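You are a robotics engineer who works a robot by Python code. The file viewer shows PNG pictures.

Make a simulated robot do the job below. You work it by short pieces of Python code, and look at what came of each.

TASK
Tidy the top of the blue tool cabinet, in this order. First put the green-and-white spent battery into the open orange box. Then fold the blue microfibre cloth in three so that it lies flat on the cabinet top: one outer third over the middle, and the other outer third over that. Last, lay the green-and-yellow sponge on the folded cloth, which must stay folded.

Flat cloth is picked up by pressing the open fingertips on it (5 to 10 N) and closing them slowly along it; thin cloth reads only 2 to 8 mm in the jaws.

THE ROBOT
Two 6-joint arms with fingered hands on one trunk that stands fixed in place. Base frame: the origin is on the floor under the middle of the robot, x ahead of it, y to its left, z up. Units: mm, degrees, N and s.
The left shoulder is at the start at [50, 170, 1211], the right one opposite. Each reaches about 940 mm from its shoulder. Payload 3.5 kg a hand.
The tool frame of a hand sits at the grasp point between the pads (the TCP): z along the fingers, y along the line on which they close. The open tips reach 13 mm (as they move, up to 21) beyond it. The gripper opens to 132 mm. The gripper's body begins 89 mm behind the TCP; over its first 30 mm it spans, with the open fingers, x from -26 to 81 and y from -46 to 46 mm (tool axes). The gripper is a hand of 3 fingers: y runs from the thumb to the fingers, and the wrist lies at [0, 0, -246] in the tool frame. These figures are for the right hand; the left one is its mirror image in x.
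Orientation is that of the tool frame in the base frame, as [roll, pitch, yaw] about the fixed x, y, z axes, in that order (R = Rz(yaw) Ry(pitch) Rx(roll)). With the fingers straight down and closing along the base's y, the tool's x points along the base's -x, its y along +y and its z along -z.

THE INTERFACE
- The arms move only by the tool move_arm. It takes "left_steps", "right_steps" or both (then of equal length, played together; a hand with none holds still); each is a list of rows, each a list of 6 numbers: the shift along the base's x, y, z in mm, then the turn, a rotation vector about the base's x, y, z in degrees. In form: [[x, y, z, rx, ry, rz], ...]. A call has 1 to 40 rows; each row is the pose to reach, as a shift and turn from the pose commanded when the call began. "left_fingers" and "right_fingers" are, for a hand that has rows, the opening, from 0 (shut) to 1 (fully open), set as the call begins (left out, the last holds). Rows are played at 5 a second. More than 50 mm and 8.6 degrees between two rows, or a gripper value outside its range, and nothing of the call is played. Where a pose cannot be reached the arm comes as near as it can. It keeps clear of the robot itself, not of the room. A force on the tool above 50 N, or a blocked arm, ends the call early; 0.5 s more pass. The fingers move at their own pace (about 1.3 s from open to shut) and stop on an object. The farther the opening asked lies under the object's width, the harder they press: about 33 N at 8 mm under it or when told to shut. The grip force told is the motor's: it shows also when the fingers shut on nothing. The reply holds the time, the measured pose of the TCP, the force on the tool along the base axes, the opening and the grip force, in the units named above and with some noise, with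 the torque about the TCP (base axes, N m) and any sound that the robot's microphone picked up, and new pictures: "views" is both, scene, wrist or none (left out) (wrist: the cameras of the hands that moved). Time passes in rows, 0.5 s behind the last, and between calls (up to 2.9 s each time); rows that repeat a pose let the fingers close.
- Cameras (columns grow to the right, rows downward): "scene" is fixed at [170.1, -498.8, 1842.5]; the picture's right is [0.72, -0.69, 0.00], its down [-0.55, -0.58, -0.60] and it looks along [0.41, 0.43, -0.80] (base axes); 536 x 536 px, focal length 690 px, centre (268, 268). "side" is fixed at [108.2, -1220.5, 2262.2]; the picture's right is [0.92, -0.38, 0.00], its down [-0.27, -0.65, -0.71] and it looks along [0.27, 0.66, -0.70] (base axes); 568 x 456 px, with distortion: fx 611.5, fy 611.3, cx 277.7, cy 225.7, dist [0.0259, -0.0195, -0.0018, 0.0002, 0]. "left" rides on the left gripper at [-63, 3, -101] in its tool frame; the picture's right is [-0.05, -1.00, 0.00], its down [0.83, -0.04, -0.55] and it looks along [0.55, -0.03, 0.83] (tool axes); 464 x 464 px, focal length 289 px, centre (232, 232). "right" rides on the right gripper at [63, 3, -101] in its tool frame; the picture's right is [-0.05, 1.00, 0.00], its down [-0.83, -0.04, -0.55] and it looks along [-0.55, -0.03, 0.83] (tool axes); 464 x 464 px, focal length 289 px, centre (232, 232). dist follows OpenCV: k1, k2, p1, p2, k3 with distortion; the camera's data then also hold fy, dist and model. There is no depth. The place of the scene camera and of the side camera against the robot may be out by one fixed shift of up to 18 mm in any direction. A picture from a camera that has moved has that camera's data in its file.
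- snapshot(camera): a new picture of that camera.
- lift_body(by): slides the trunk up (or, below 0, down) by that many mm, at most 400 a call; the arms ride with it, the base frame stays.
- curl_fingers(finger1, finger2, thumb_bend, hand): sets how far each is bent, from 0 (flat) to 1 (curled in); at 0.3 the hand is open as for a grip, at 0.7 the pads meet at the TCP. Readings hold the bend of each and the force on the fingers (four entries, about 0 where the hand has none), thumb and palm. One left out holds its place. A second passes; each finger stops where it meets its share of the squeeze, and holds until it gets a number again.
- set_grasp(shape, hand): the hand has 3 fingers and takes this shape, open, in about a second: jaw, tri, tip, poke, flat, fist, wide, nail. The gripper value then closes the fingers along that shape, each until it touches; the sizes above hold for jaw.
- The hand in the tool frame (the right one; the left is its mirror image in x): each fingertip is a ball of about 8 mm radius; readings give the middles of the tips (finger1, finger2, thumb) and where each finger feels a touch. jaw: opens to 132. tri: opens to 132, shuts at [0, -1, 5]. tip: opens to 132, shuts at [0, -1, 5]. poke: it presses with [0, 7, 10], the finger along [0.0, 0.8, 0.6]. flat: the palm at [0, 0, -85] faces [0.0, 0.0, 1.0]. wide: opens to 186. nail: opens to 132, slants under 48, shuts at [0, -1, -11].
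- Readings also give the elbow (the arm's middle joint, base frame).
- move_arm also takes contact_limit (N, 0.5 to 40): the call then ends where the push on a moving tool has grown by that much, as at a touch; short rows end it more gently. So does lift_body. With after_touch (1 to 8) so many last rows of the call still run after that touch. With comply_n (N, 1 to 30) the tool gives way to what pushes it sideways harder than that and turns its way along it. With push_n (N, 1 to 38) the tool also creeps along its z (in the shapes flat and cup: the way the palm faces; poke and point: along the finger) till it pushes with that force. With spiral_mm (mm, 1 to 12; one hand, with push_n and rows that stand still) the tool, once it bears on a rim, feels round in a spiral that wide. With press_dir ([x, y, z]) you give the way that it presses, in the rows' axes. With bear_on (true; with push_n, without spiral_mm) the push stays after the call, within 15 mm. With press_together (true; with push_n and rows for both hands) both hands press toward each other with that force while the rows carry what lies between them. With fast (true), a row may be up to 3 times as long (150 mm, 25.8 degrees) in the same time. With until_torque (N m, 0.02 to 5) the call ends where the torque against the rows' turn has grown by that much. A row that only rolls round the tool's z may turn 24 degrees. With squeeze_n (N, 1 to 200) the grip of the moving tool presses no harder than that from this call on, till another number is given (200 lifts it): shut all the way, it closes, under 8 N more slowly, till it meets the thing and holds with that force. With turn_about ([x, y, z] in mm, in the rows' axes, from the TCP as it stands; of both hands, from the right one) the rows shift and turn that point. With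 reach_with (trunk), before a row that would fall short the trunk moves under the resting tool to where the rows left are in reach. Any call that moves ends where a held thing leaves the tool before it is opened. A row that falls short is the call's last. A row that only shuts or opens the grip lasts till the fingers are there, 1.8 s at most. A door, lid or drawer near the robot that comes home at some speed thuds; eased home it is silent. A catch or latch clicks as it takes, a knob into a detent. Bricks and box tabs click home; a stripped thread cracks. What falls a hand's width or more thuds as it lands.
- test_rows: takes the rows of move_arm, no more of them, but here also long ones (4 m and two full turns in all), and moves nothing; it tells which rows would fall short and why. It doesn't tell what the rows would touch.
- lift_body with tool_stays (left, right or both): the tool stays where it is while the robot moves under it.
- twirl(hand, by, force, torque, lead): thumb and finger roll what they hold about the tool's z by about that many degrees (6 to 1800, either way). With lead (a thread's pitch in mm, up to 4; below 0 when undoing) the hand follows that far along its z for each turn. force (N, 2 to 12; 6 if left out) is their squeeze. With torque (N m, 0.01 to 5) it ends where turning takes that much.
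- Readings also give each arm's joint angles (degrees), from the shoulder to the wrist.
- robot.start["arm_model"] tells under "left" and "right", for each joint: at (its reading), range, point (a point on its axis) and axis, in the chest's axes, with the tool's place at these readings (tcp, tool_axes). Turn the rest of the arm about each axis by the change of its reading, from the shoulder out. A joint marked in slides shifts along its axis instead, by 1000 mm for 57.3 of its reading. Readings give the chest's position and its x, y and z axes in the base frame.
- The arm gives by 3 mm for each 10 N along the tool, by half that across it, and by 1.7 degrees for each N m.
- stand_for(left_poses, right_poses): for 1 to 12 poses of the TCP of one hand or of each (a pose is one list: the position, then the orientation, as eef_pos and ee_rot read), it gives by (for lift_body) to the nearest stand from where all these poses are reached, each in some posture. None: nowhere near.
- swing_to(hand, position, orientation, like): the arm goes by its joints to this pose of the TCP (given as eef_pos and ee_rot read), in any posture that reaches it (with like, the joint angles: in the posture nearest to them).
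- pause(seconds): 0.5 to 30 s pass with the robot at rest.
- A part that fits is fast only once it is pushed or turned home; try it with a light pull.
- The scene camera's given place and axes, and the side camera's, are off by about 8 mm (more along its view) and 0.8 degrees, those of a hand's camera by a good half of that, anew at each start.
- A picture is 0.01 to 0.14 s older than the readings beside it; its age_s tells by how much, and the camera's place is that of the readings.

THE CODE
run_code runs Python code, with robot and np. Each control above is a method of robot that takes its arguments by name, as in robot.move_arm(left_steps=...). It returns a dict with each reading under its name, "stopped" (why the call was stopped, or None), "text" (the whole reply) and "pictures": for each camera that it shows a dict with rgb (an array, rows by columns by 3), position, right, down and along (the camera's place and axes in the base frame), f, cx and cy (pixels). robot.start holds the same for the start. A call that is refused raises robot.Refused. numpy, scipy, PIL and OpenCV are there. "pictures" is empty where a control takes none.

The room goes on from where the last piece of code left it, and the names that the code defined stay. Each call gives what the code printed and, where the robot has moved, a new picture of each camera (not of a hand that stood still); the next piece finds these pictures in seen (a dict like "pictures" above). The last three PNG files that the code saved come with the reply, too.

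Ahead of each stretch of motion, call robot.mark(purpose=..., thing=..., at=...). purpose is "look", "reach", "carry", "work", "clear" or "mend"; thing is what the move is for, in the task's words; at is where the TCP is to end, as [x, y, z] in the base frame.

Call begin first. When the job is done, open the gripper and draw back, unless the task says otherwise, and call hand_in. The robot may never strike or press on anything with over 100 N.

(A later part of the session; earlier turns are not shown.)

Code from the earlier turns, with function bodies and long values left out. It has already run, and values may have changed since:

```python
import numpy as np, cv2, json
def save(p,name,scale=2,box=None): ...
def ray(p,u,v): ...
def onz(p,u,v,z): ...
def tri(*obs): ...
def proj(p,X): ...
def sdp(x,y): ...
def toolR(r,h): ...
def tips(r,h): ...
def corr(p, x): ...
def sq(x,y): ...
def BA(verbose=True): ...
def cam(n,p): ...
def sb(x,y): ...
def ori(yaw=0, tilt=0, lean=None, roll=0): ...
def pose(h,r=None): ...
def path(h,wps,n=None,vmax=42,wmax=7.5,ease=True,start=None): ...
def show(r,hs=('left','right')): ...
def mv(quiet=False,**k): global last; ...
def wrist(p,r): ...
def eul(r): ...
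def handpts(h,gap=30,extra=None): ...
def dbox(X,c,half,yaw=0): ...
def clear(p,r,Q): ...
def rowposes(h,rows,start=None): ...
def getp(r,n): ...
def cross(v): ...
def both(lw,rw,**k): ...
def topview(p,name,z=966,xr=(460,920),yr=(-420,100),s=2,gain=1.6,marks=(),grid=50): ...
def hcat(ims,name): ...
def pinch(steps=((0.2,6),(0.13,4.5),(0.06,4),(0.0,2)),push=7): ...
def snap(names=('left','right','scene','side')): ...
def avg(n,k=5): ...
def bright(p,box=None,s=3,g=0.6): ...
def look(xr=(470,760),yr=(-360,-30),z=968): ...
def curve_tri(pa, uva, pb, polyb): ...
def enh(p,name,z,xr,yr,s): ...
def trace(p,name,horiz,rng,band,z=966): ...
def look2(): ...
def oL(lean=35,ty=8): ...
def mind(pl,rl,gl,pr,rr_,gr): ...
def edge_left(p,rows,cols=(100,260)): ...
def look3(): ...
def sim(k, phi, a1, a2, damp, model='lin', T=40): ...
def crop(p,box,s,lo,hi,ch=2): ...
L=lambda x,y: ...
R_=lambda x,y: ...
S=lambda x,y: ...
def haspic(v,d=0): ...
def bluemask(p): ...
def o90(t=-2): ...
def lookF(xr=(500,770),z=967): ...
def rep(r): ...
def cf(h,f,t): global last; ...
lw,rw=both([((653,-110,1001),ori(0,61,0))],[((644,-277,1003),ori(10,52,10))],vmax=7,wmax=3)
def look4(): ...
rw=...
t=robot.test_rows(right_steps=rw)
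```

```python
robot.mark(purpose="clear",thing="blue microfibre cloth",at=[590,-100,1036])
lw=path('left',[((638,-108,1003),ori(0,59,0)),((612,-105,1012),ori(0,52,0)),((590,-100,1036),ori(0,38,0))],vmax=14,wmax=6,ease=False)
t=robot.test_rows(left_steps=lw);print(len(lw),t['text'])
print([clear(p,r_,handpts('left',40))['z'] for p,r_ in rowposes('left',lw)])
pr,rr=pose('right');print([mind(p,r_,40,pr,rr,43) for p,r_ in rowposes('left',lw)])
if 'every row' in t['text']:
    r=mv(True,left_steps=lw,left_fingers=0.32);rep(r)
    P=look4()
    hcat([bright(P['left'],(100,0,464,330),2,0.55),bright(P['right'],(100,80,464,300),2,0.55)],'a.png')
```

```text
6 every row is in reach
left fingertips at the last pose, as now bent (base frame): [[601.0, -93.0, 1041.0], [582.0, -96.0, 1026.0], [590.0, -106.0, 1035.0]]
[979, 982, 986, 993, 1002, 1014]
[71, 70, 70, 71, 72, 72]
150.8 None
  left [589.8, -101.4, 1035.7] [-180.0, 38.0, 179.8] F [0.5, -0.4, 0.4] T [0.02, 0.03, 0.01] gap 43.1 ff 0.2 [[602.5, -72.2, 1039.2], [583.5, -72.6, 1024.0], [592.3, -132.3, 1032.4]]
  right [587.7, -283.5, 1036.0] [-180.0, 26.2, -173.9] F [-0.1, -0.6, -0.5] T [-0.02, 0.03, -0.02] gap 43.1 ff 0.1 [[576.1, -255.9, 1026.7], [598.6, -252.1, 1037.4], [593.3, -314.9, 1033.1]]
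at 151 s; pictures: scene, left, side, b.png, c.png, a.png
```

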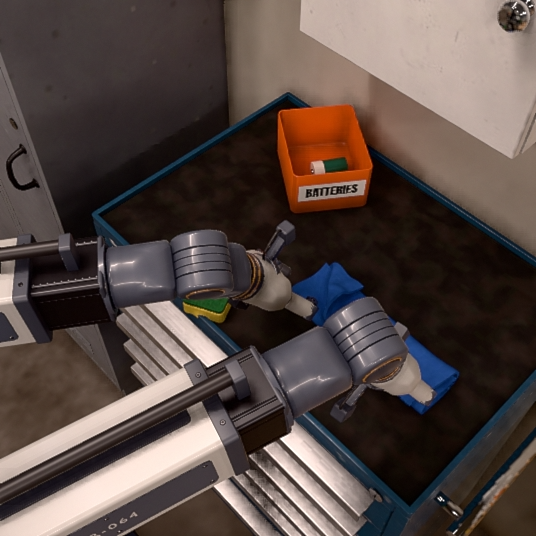

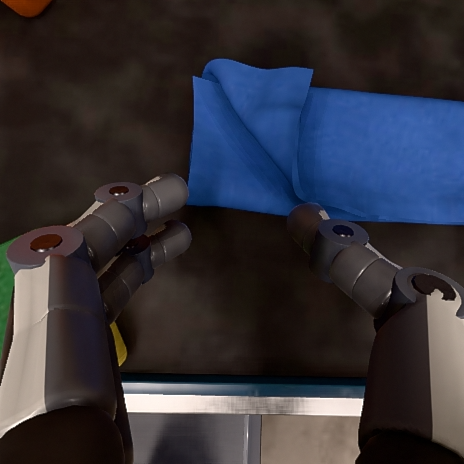

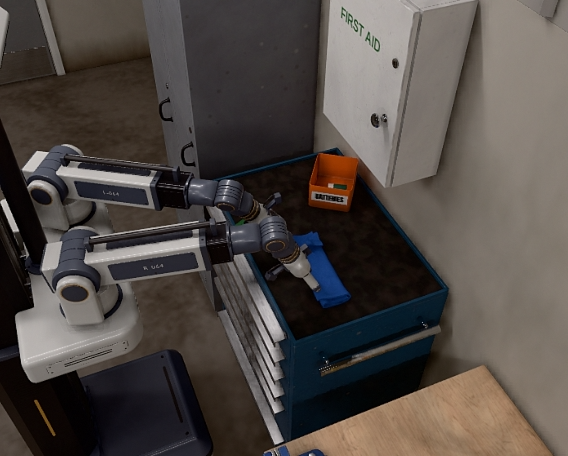

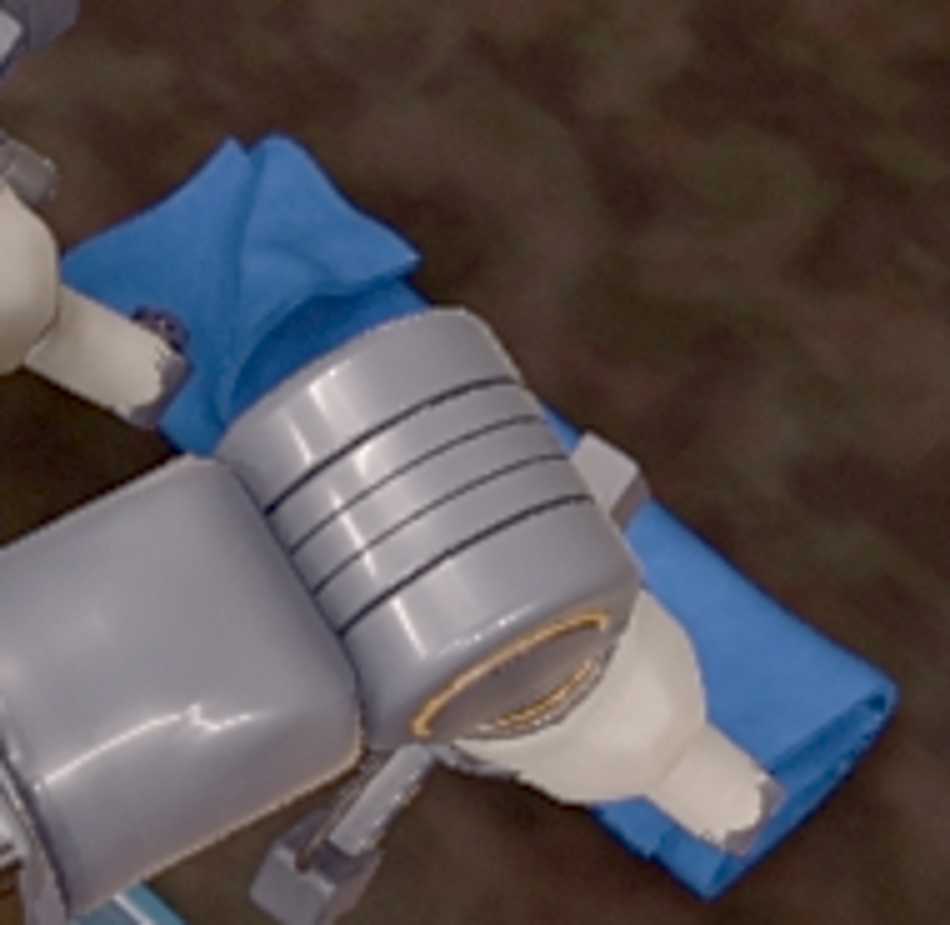

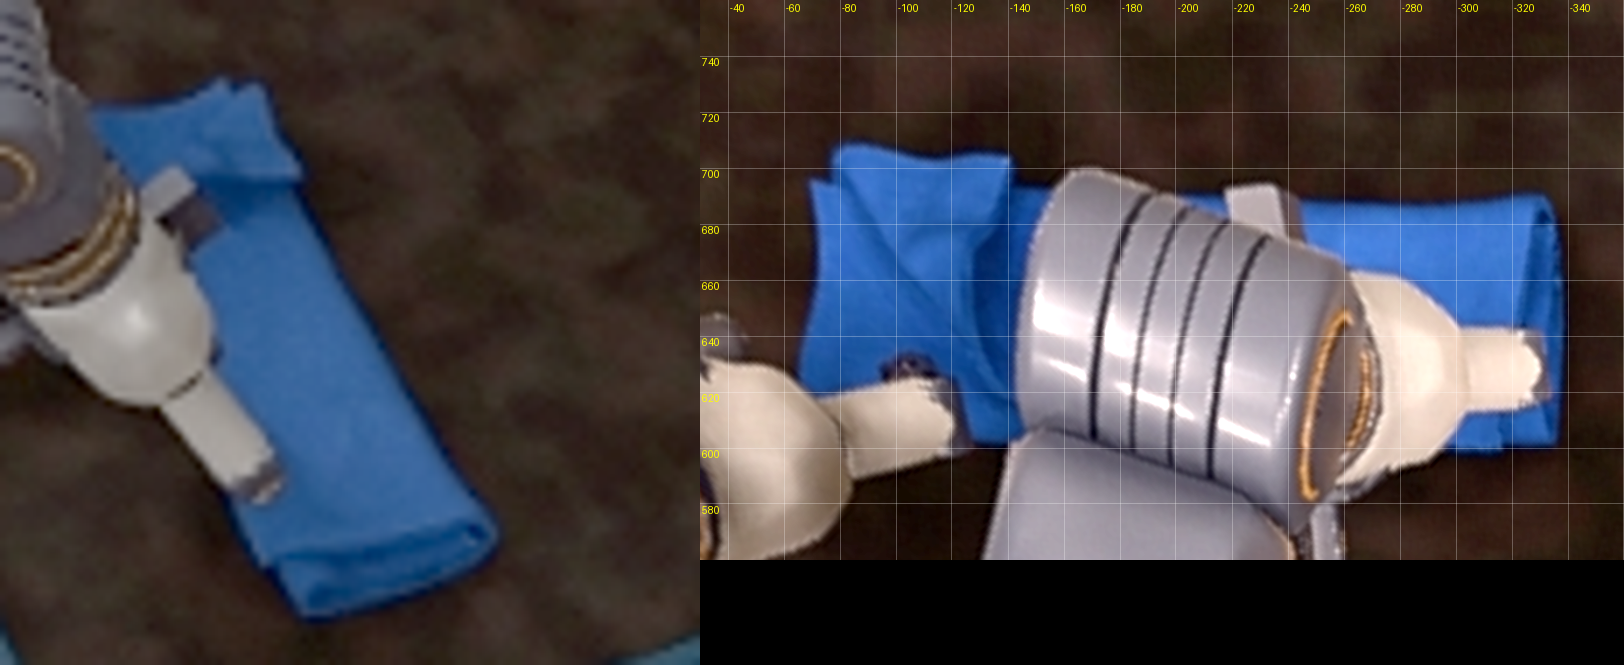

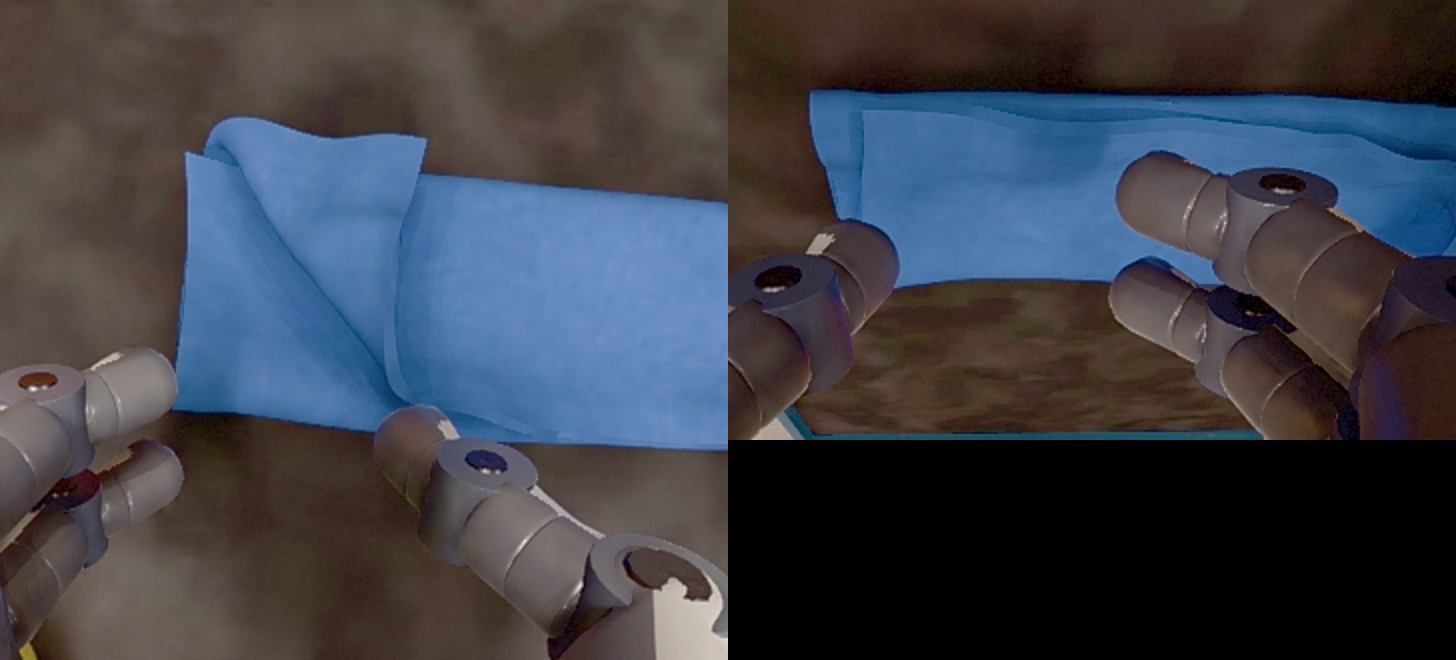

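```python
P={n:avg(n,5) for n in('left','right','scene','side')}
C={n:cam(n,P[n]) for n in P}
print({n:np.round(C[n]['position']) for n in C})
hcat([bright(P['left'],(180,45,380,235),5,0.6)],'a.png')
hcat([bright(P['scene'],(285,255,375,335),10,0.6),bright(P['side'],(285,222,335,262),14,0.6)],'b.png')
hcat([bright(P['right'],(330,100,464,230),6,0.5),topview(P['left'],'left',z=980,xr=(580,720),yr=(-220,-50),s=5,grid=20,gain=1.8)],'c.png')
```

```text
{'left': array([ 577.,  -97., 1157.]), 'right': array([ 496., -294., 1095.]), 'scene': array([ 177., -479., 1835.]), 'side': array([  117., -1205.,  2261.])}
at 151 s; pictures: a.png, b.png, c.png
```

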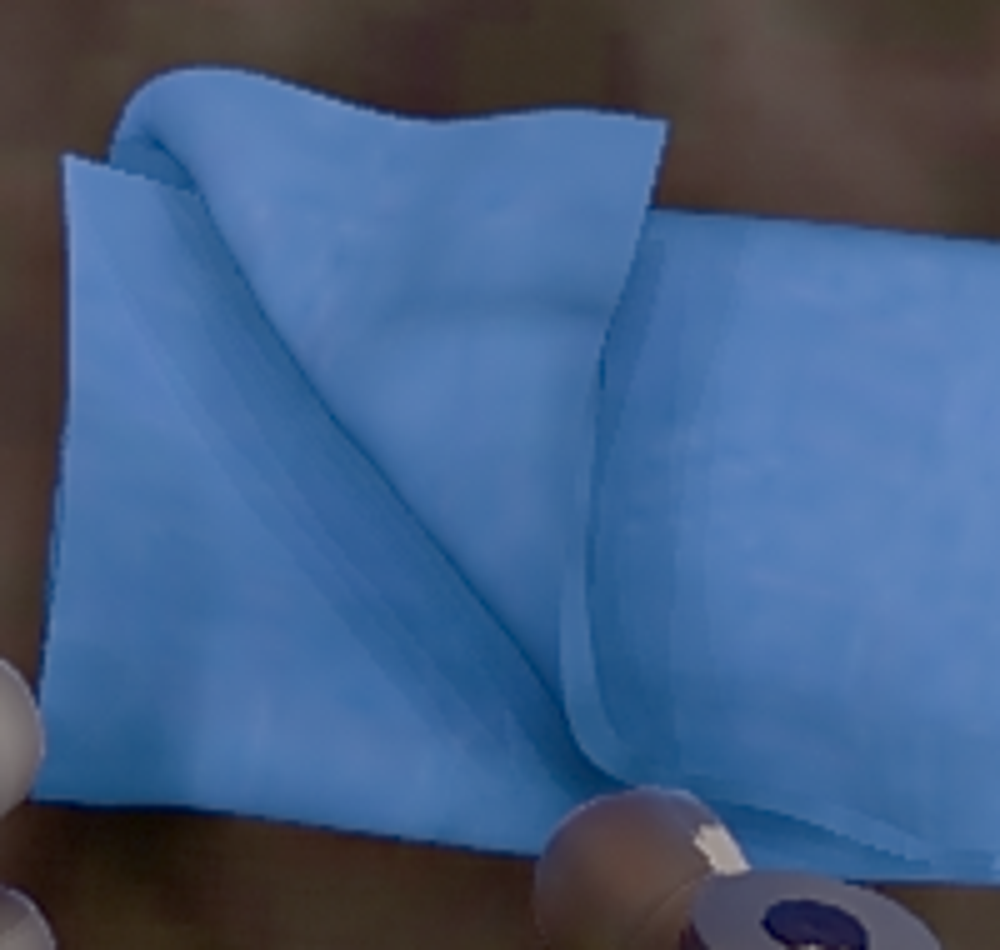

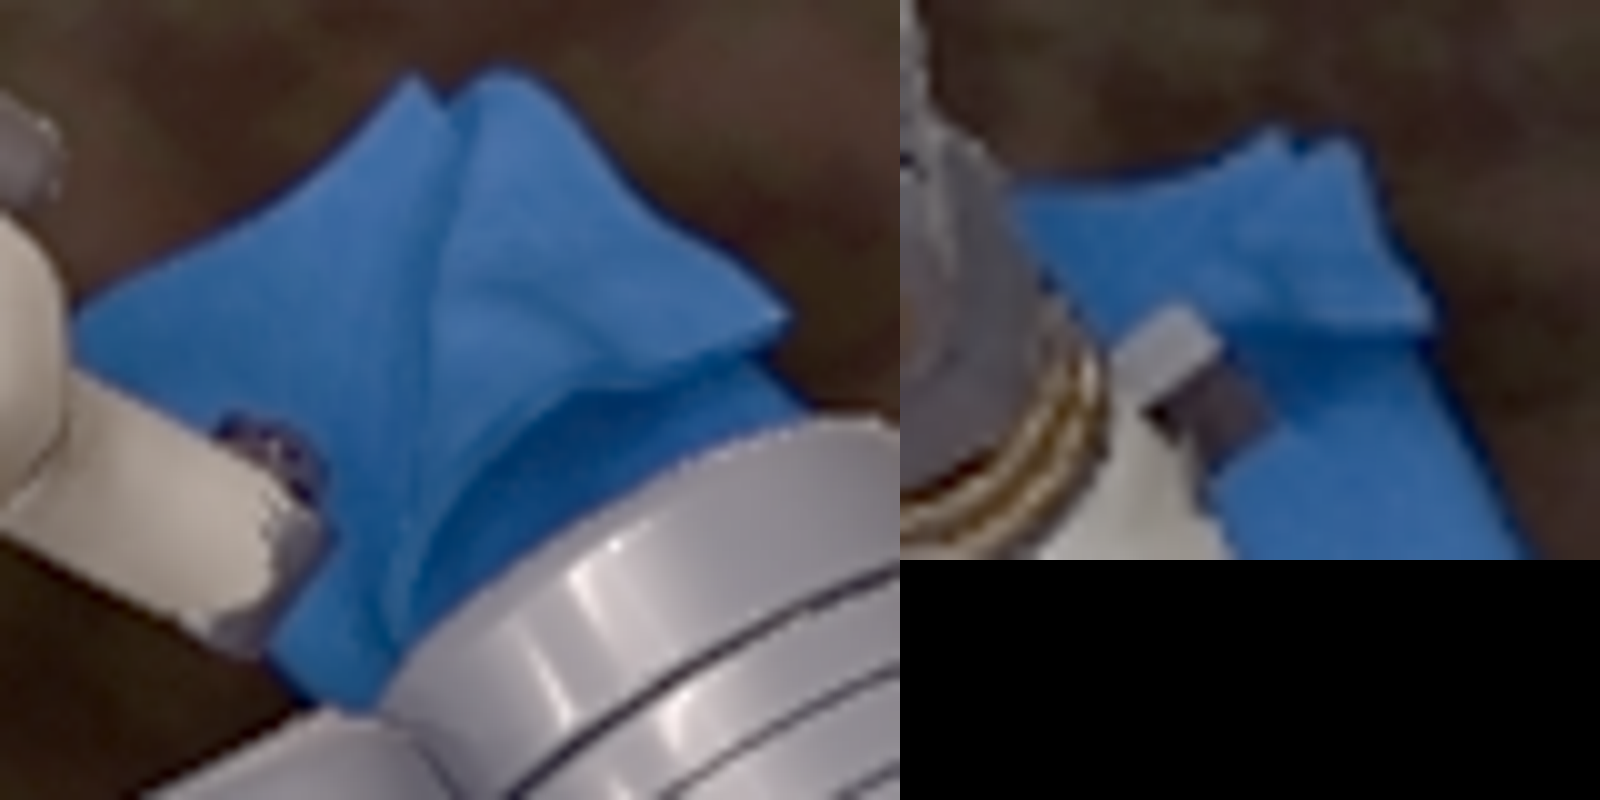

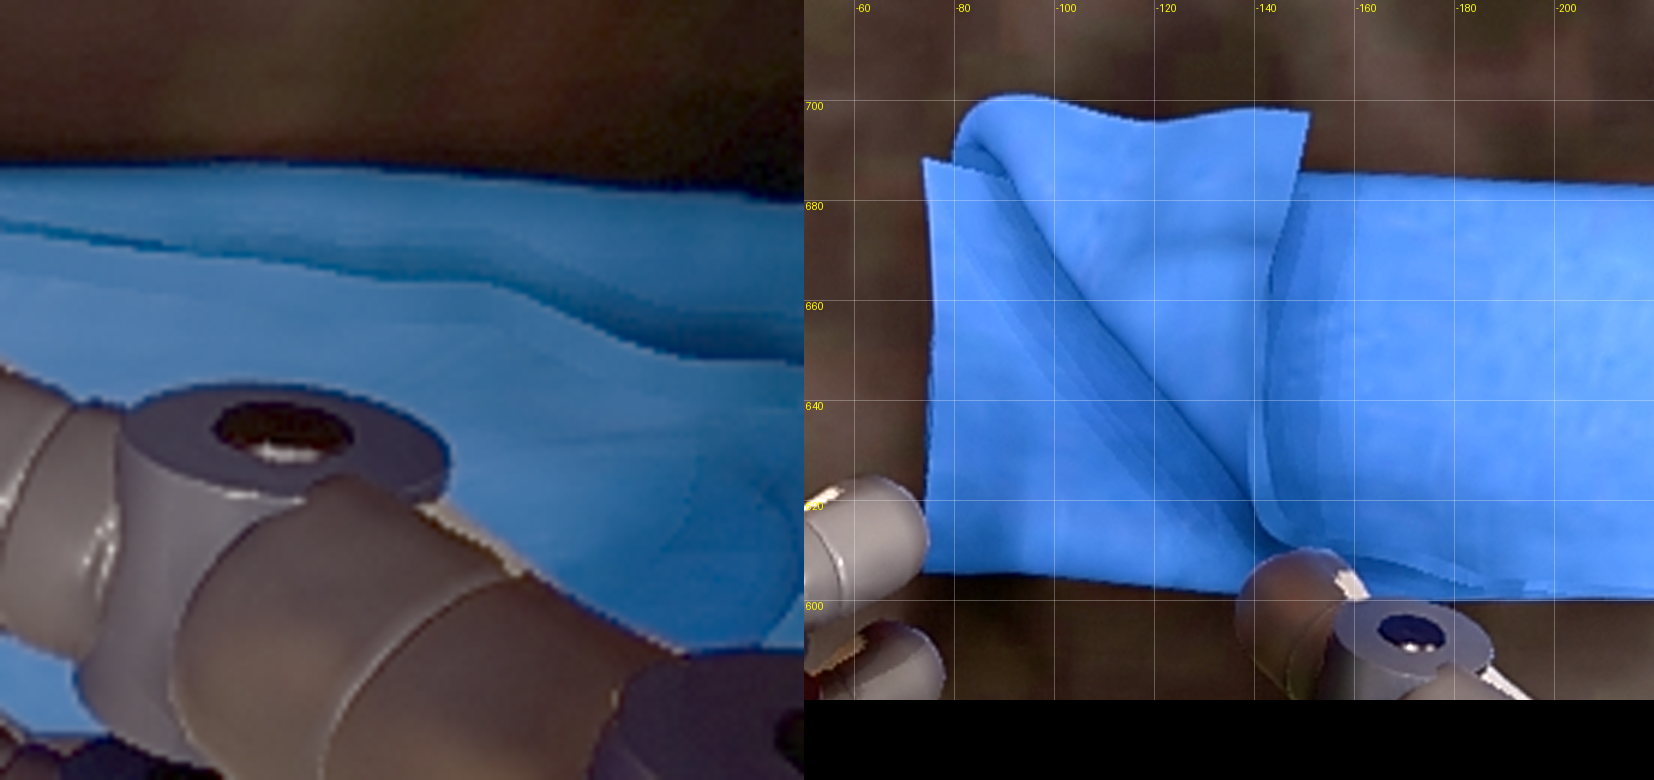

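```python
L=lambda x,y:(180+x/5,45+y/5);S=lambda x,y:(285+x/10,255+y/10);Sd_=lambda x,y:(285+(x-900)/14,222+y/14);Rr_=lambda x,y:(330+x/6,100+y/6)
print('tip',tri((C['left'],*L(667,122)),(C['scene'],*S(792,315))),tri((C['left'],*L(667,122)),(C['side'],*Sd_(1432,320))))
print('flap1 corner',tri((C['left'],*L(63,153)),(C['scene'],*S(415,70))),tri((C['left'],*L(63,153)),(C['side'],*Sd_(1275,128))))
hemS=[S(792,315),S(720,345),S(650,375),S(580,378),S(520,410),S(460,470),S(415,540),S(395,600),S(395,640)]
for q in((667,122),(650,210),(625,290),(600,350),(585,450),(575,550),(577,650),(590,720),(620,775)): print('hem',q,curve_tri(C['left'],L(*q),C['scene'],hemS))
hemL=[L(*q) for q in((667,122),(650,210),(625,290),(600,350),(585,450),(575,550),(577,650),(590,720),(620,775),(720,800),(820,820),(920,860),(1000,870),(1400,900))]
for q in((0,228),(250,257),(480,280),(580,318),(680,357),(795,365),(790,560),(760,640)): print('hemR',q,curve_tri(C['right'],Rr_(*q),C['left'],hemL))
sideS=[S(792,315),S(720,262),S(650,215),S(590,140),S(540,80),S(500,68)]
for q in((560,110),(440,122),(320,95),(220,68)): print('side',q,curve_tri(C['left'],L(*q),C['scene'],sideS))
diagS=[S(455,120),S(440,220),S(425,330),S(415,450),S(400,560)]
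for q in((210,210),(300,360),(420,520),(520,650)): print('diag',q,curve_tri(C['left'],L(*q),C['scene'],diagS))
```

```text
tip (array([ 692.4, -148.5,  988.5]), [0.6, 0.6]) (array([ 690.6, -147.8,  990.4]), [0.2, 0.2])
flap1 corner (array([690.4, -73.3, 979.1]), [0.9, 0.9]) (array([690.7, -73.1, 976.6]), [0.1, 0.1])
hem (667, 122) (array([ 690.9, -148.1,  989.7]), np.float64(0.1))
hem (650, 210) (array([ 678. , -145.4,  992.2]), np.float64(0.1))
hem (625, 290) (array([ 667.9, -142.6,  992.1]), np.float64(0.1))
hem (600, 350) (array([ 657.8, -138.5,  997.2]), np.float64(0.1))
hem (585, 450) (array([ 644.8, -136.4,  999.6]), np.float64(0.0))
hem (575, 550) (array([ 634.3, -136.2,  996.5]), np.float64(0.0))
hem (577, 650) (array([ 623.9, -137.7,  992.5]), np.float64(0.1))
hem (590, 720) (array([ 616.6, -140.4,  988.6]), np.float64(0.1))
hem (620, 775) (array([ 610.6, -144.8,  986.3]), np.float64(0.0))
hemR (0, 228) (array([ 601.2, -231.5,  975.7]), np.float64(0.4))
hemR (250, 257) (array([ 601.8, -208.6,  977.9]), np.float64(0.4))
hemR (480, 280) (array([ 603. , -186.7,  978.8]), np.float64(0.2))
hemR (580, 318) (array([ 605.8, -175.8,  980.3]), np.float64(0.1))
hemR (680, 357) (array([ 607.4, -166.2,  983.4]), np.float64(0.0))
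hemR (795, 365) (array([ 610.7, -151.1,  980.7]), np.float64(0.1))
hemR (790, 560) (array([ 596.7, -178.2, 1015.3]), np.float64(0.3))
hemR (760, 640) (array([ 639.5, -137.4,  992.4]), np.float64(0.3))
side (560, 110) (array([ 695.7, -136.2,  983.7]), np.float64(0.0))
side (440, 122) (array([ 712.2, -125. ,  955.6]), np.float64(0.4))
side (320, 95) (array([ 702. , -106.3,  974.8]), np.float64(0.1))
side (220, 68) (array([706.1, -92.9, 973.1]), np.float64(0.0))
diag (210, 210) (array([677. , -92.8, 988.8]), np.float64(0.1))
diag (300, 360) (array([ 661.3, -104.6,  983.8]), np.float64(0.1))
diag (420, 520) (array([ 641.9, -120.1,  983.3]), np.float64(0.1))
diag (520, 650) (array([ 625.7, -132.6,  984.9]), np.float64(0.1))
at 151 s; pictures: none, as the robot has not moved
```

```python
Rs=ori(15,8,105);TH=np.array([0,-42.4,4.6])
def th(p,R=Rs): return (np.array(p,float)-R.apply(TH),R)
print(th((649,-156,990))[0])
robot.mark(purpose="mend",thing="blue microfibre cloth",at=list(map(float,th((650,-158,991))[0].round())))
lw,rw=both([((618,-112,1046),ori(7,18,20)),th((653,-170,1018)),th((651,-162,992))],[((565,-340,1065),ori(-5,24,-5)),((545,-470,1085),ori(-25,22,-25))],vmax=26,wmax=6)
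t=robot.test_rows(left_steps=lw,right_steps=rw);print(len(lw),t['text'])
print([mind(pl,rl,66,pr,rr,43) for (pl,rl),(pr,rr) in zip(rowposes('left',lw),rowposes('right',rw))])
print([ (p+r_.apply(TH)).round().tolist() for p,r_ in rowposes('left',lw)])
print([clear(p,r_,handpts('left',66)) for p,r_ in rowposes('left',lw)][-1])
```

```text
[ 638.29856498 -116.0617008  1000.4561726 ]
12 every row is in reach
left fingertips at the last pose, as now bent (base frame): [[644.0, -89.0, 1002.0], [621.0, -96.0, 1002.0], [648.0, -150.0, 995.0]]
right fingertips at the last pose, as now bent (base frame): [[549.0, -440.0, 1075.0], [569.0, -448.0, 1084.0], [533.0, -499.0, 1081.0]]
[69, 78, 89, 95, 106, 123, 145, 170, 190, 206, 218, 229]
[[596.0, -144.0, 1034.0], [601.0, -145.0, 1036.0], [607.0, -147.0, 1038.0], [613.0, -149.0, 1039.0], [620.0, -152.0, 1039.0], [628.0, -155.0, 1038.0], [637.0, -160.0, 1035.0], [646.0, -165.0, 1030.0], [652.0, -169.0, 1023.0], [653.0, -170.0, 1017.0], [652.0, -166.0, 1004.0], [651.0, -162.0, 992.0]]
{'fa': 91, 'box': 138, 'z': 981}
at 151 s; pictures: scene, side
```

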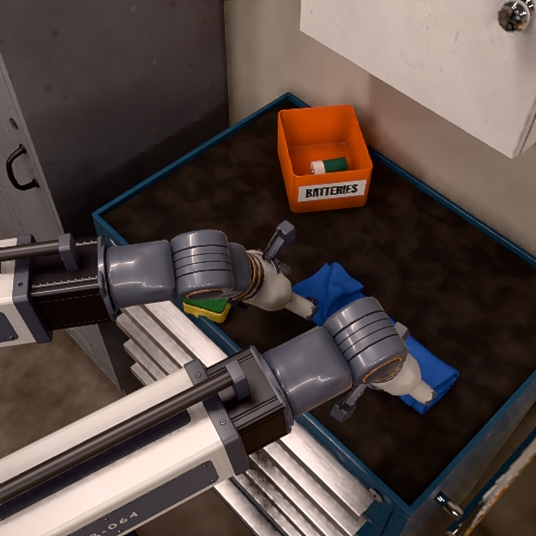

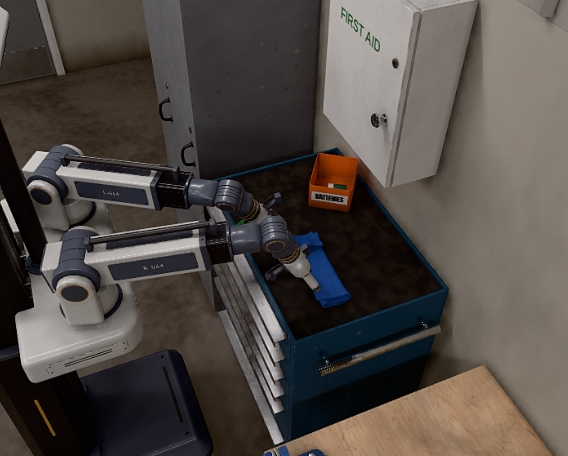

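```python
r=mv(True,left_steps=lw,right_steps=rw,left_fingers=0.5);rep(r)
def look5():
    P={n:avg(n,2) for n in('left','scene','side')}
    hcat([bright(P['left'],(60,60,464,400),2.6,0.6)],'a.png')
    hcat([bright(P['scene'],(280,235,470,420),5,0.6)],'b.png')
    hcat([bright(P['side'],(270,220,370,315),7,0.6),topview(P['scene'],'scene',z=978,xr=(560,760),yr=(-360,-30),s=2.8,grid=20)],'c.png')
    return P
P=look5()
```

```text
153.8 None
  left [638.3, -122.1, 1002.3] [172.0, 0.0, -165.0] F [-0.5, 0.3, 0.0] T [0.0, 0.01, 0.0] gap 65.4 ff 0.0 [[639.7, -79.9, 1002.9], [616.6, -85.6, 1002.7], [648.3, -161.9, 992.2]]
  right [545.5, -471.6, 1083.9] [-179.7, 21.7, 155.0] F [0.1, 1.0, 0.5] T [0.0, 0.01, 0.0] gap 43.1 ff 0.1 [[549.3, -441.7, 1075.1], [571.1, -450.4, 1084.0], [533.8, -501.2, 1081.0]]
at 154 s; pictures: scene, right, left, side, a.png, b.png, c.png
```

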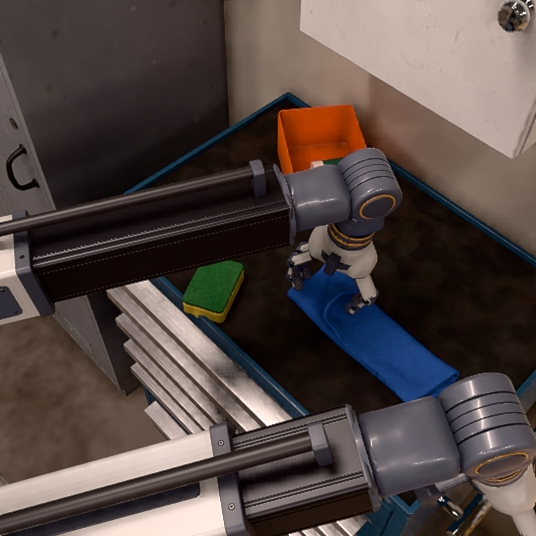

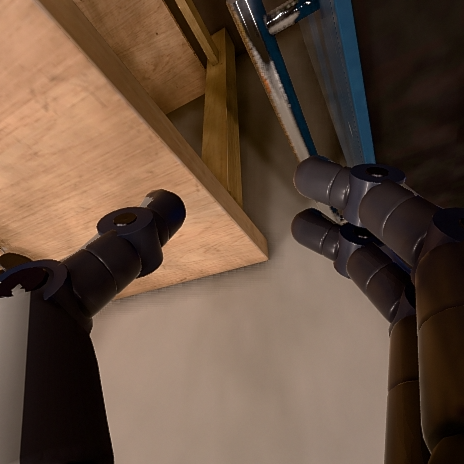

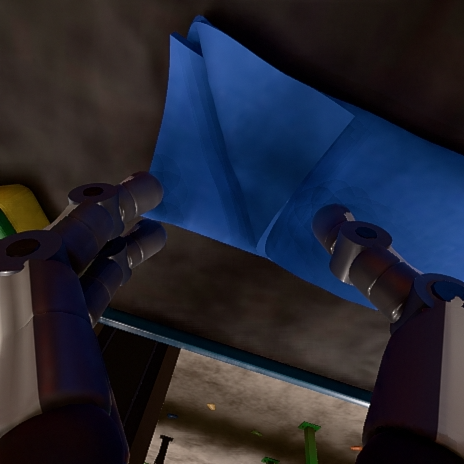

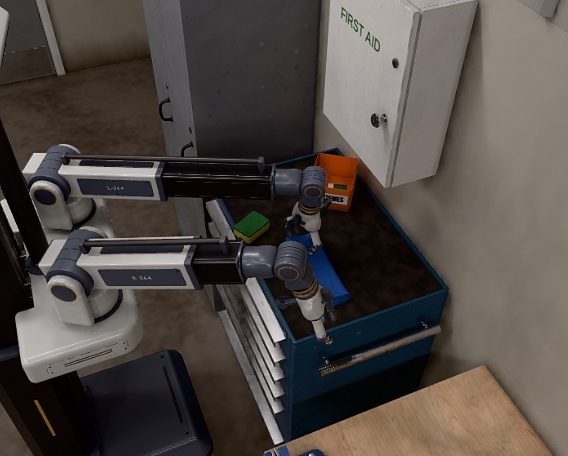

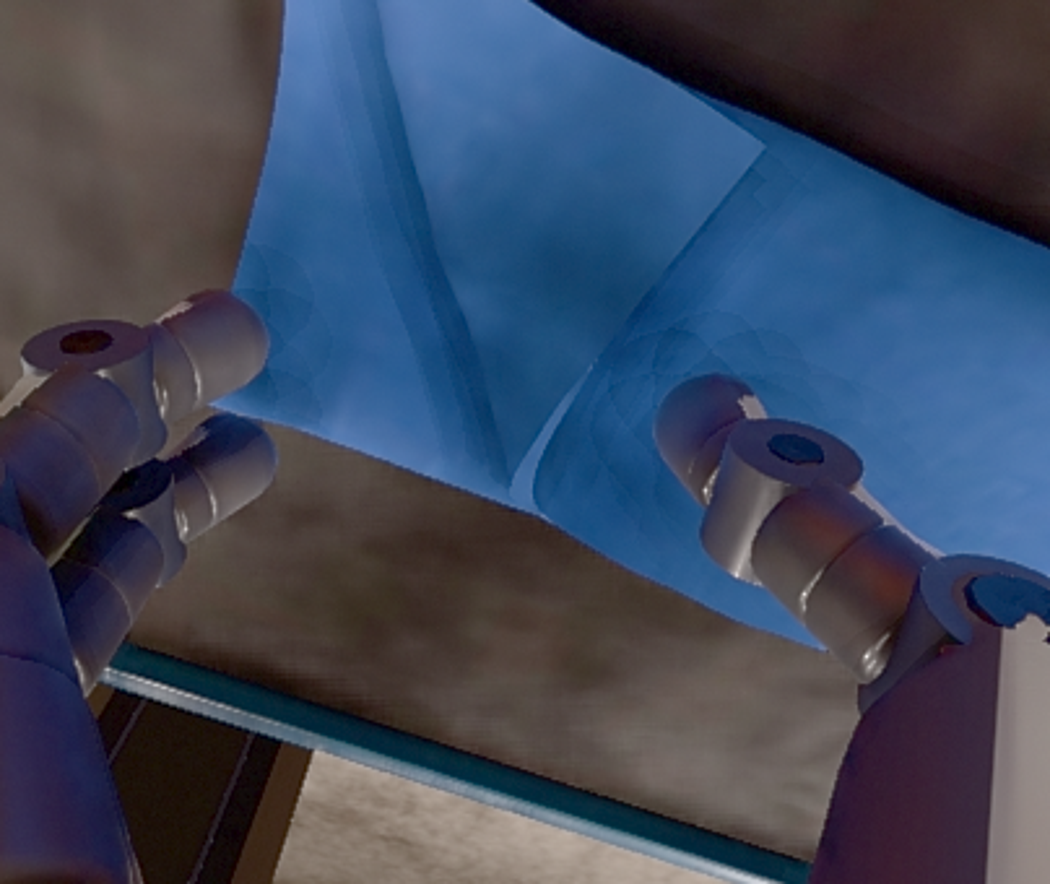

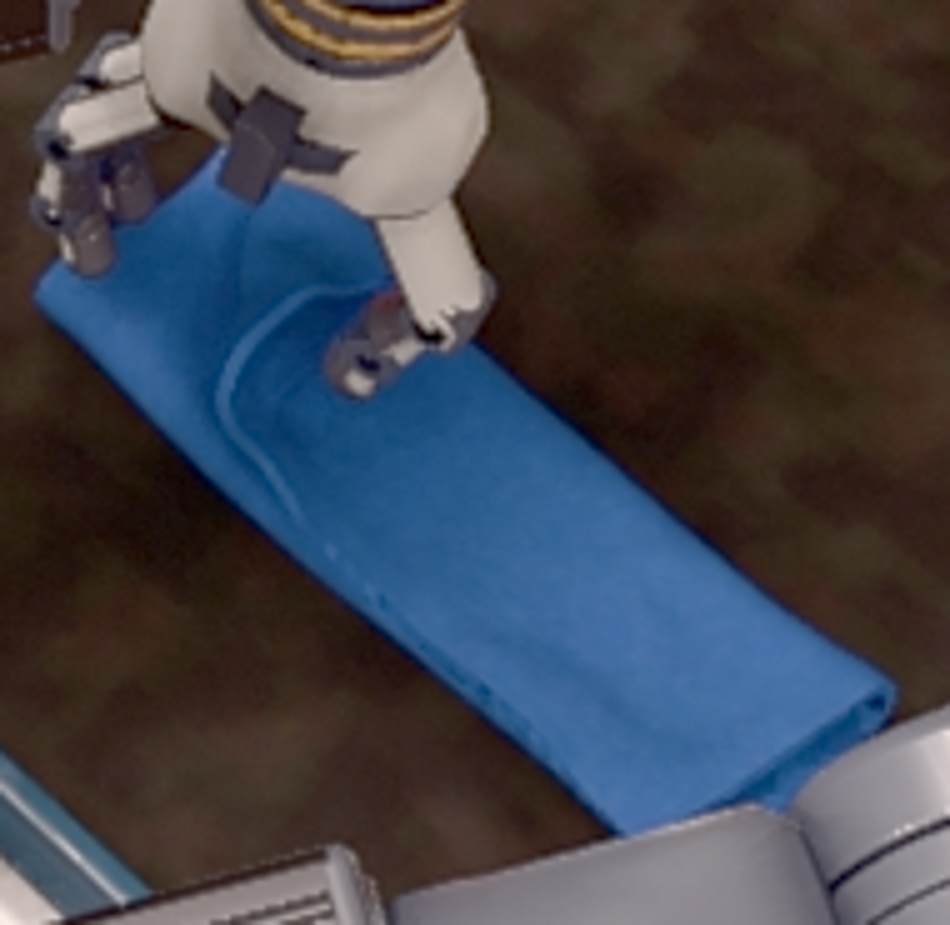

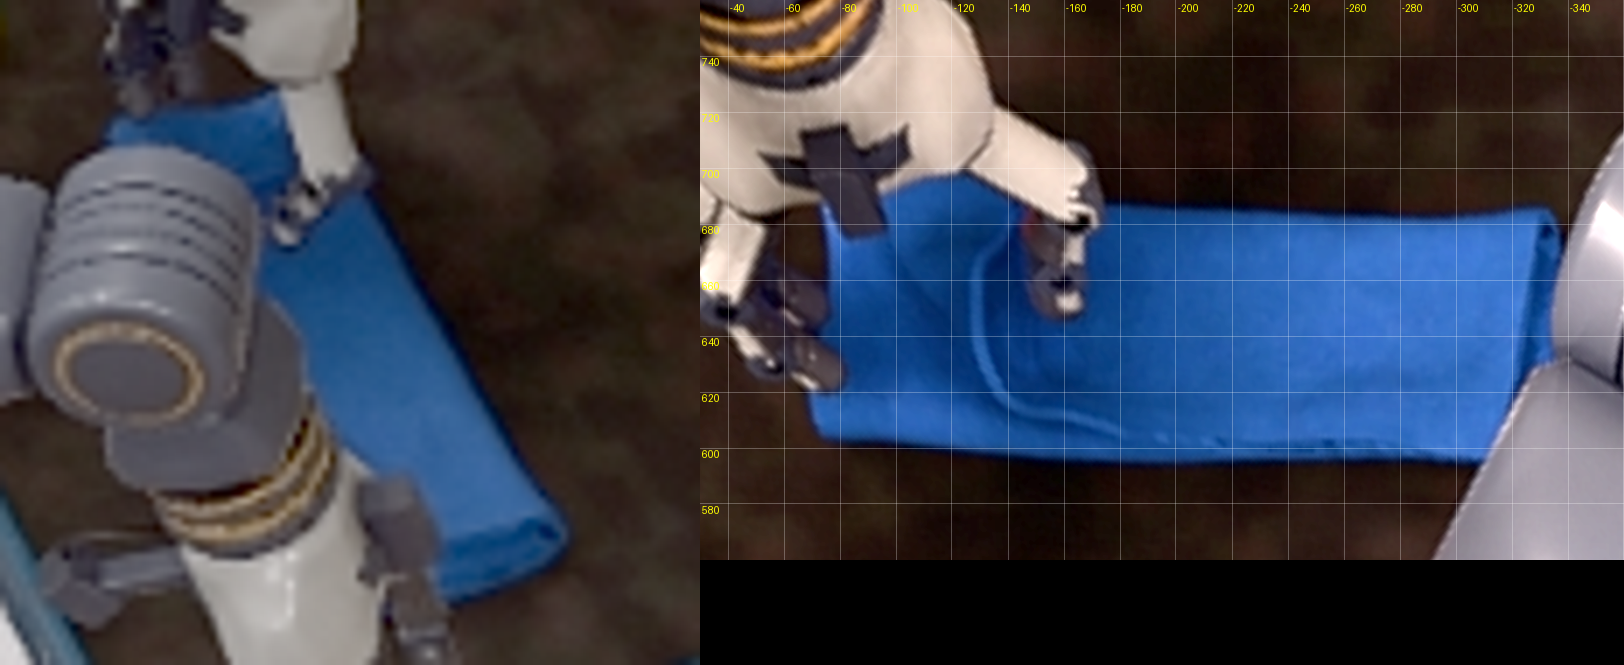

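```python
robot.mark(purpose="mend",thing="blue microfibre cloth",at=list(map(float,th((620,-78,1000))[0].round())))
lw=path('left',[th((648,-150,988.5)),th((645,-134,988.5)),th((638,-116,996)),th((628,-97,1000)),th((620,-78,1001))],vmax=9,ease=False)
t=robot.test_rows(left_steps=lw);print(len(lw),t['text'])
if 'every row' in t['text']:
    r=mv(True,left_steps=lw);rep(r)
    P=look5()
```

```text
11 every row is in reach
left fingertips at the last pose, as now bent (base frame): [[612.0, 5.0, 1013.0], [589.0, 0.0, 1013.0], [622.0, -77.0, 1002.0]]
156.4 None
  left [609.9, -38.7, 1011.1] [172.1, 0.1, -165.0] F [0.7, -0.4, 0.1] T [0.0, -0.03, -0.01] gap 65.4 ff 0.1 [[611.3, 3.5, 1011.7], [588.2, -2.2, 1011.4], [620.0, -78.5, 1001.1]]
  right [545.5, -471.2, 1083.9] [-179.6, 21.7, 155.0] F [1.1, 1.0, 1.3] T [0.02, 0.0, 0.0] gap 43.1 ff 0.1 [[549.3, -441.3, 1075.1], [571.2, -450.0, 1084.0], [533.8, -500.8, 1081.0]]
at 156 s; pictures: scene, left, side, a.png, b.png, c.png
```

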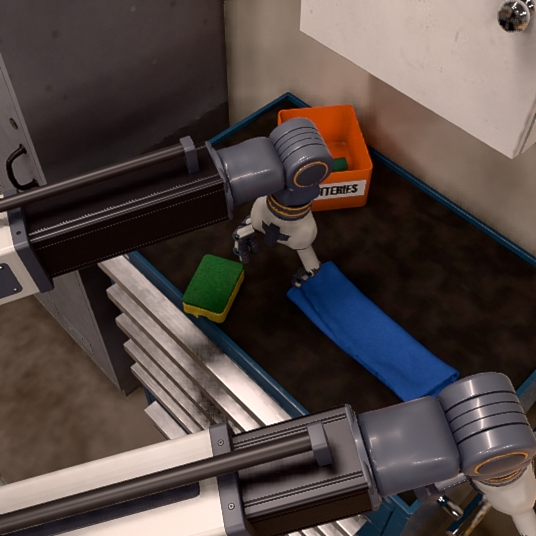

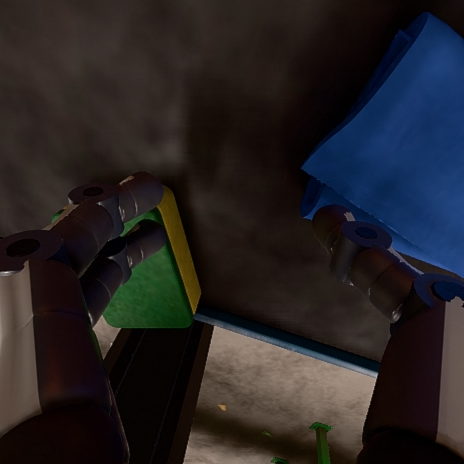

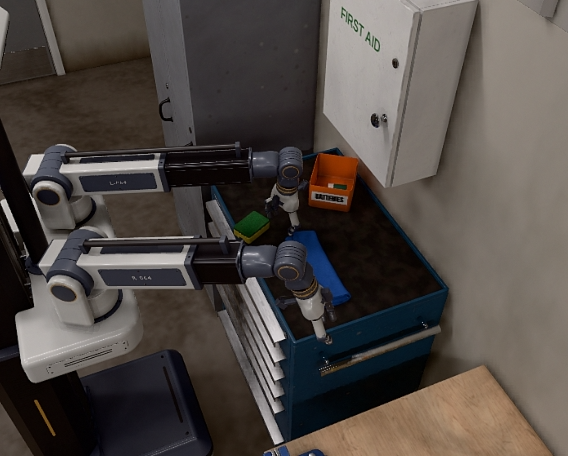

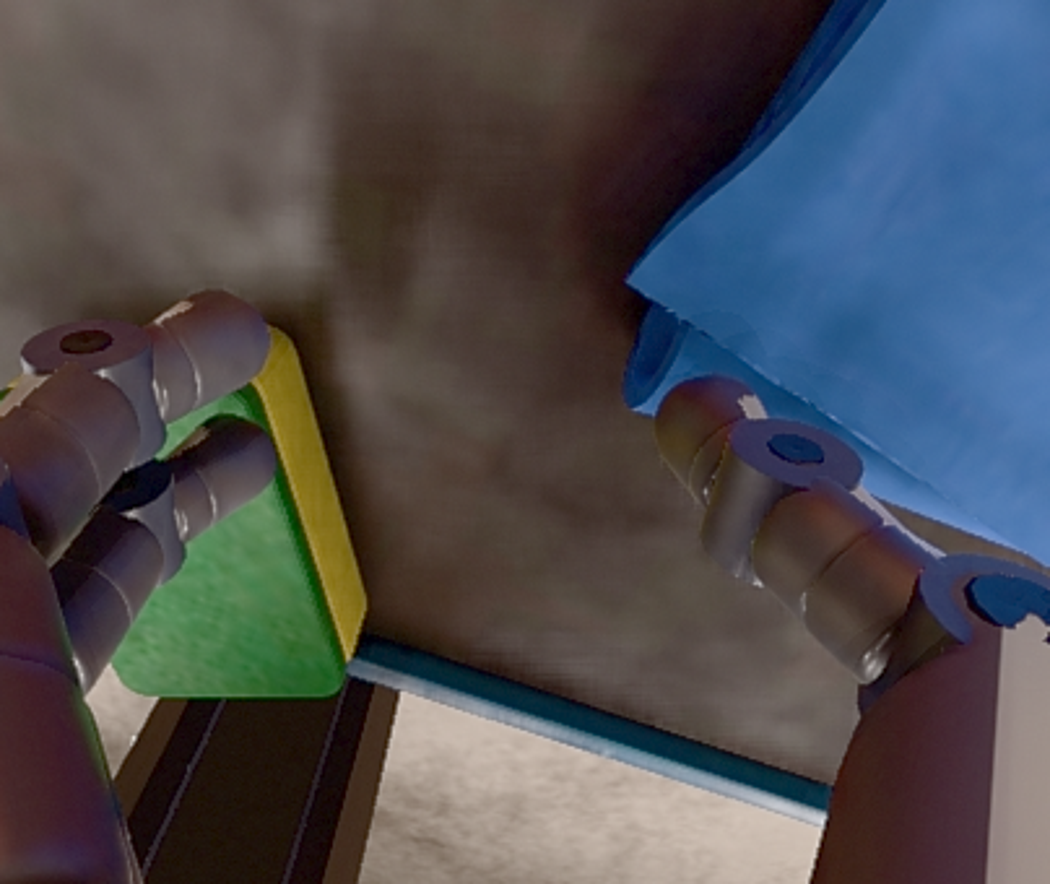

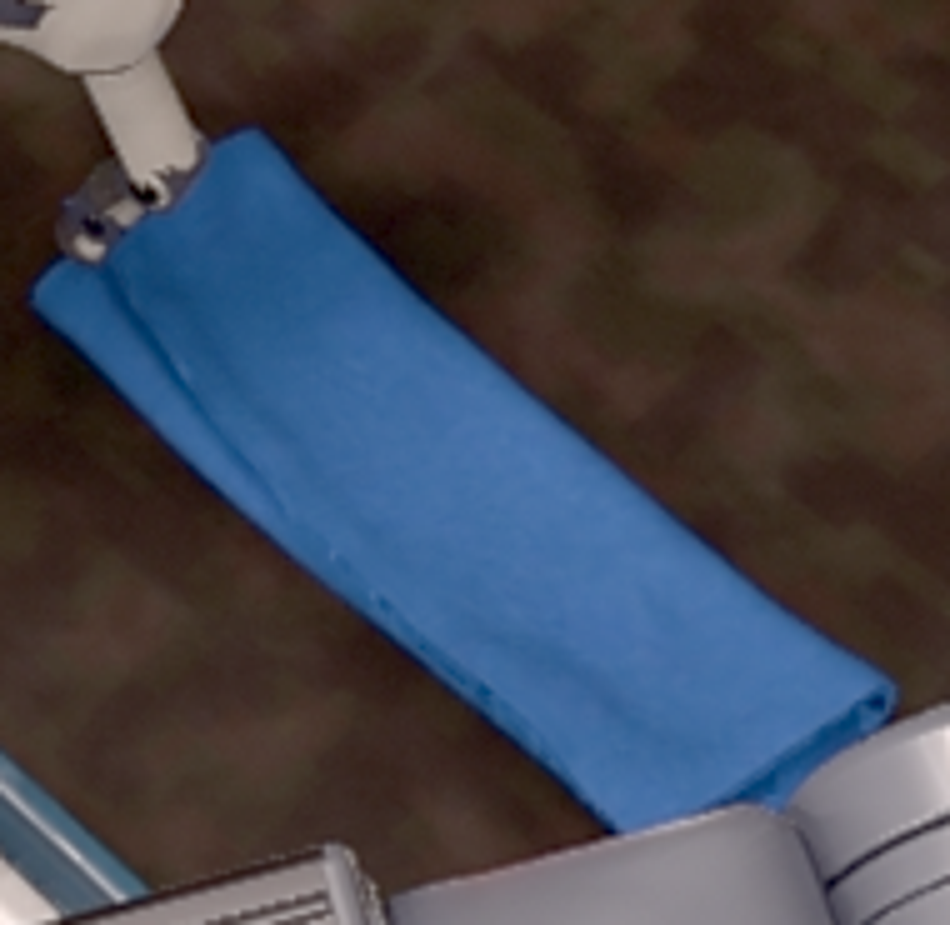

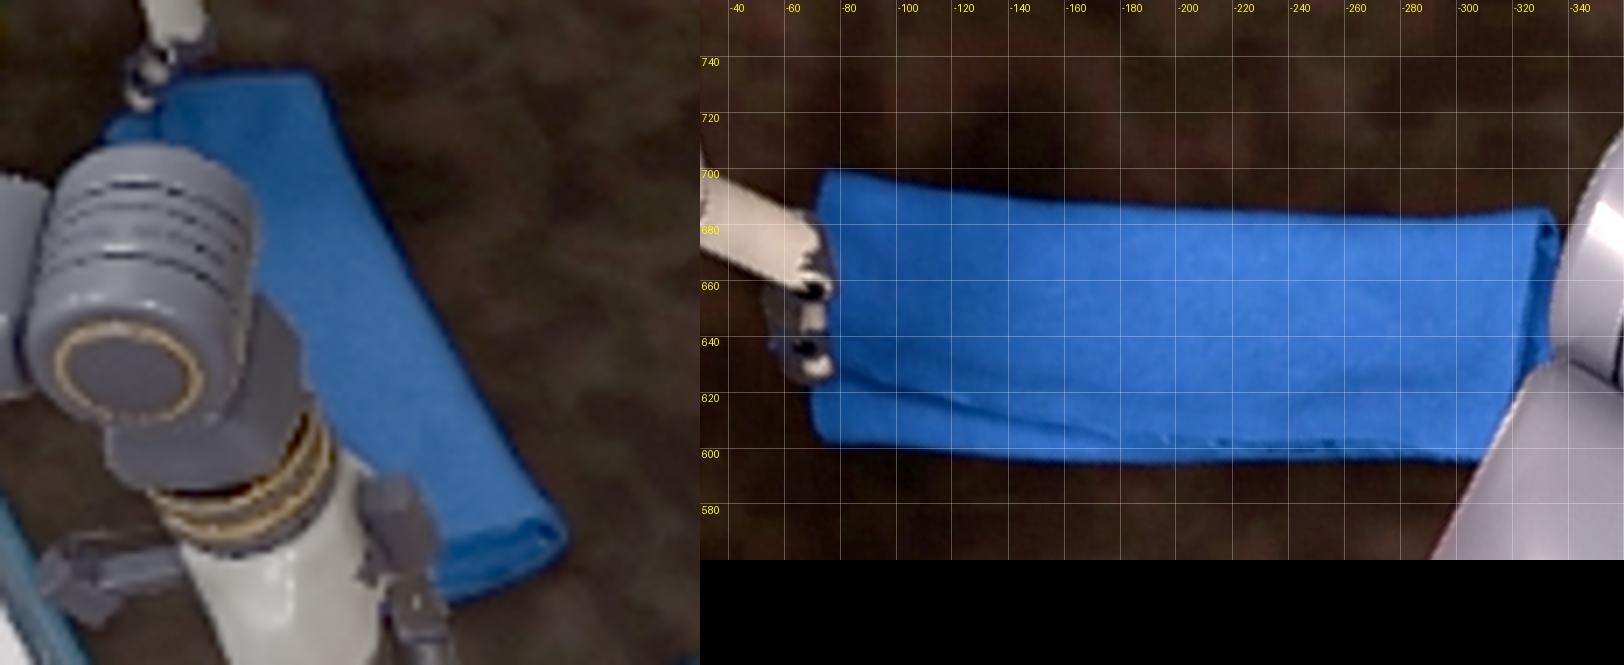

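```python
P={n:avg(n,5) for n in('left','scene','side')}
C={n:cam(n,P[n]) for n in P}
hcat([bright(P['scene'],(170,240,260,335),9,0.7),bright(P['side'],(225,200,280,255),14,0.7)],'a.png')
hcat([bright(P['left'],(30,160,230,350),4,0.6),topview(P['scene'],'scene',z=991,xr=(460,620),yr=(-60,100),s=5,grid=20)],'b.png')
```

```text
at 156 s; pictures: a.png, b.png
```

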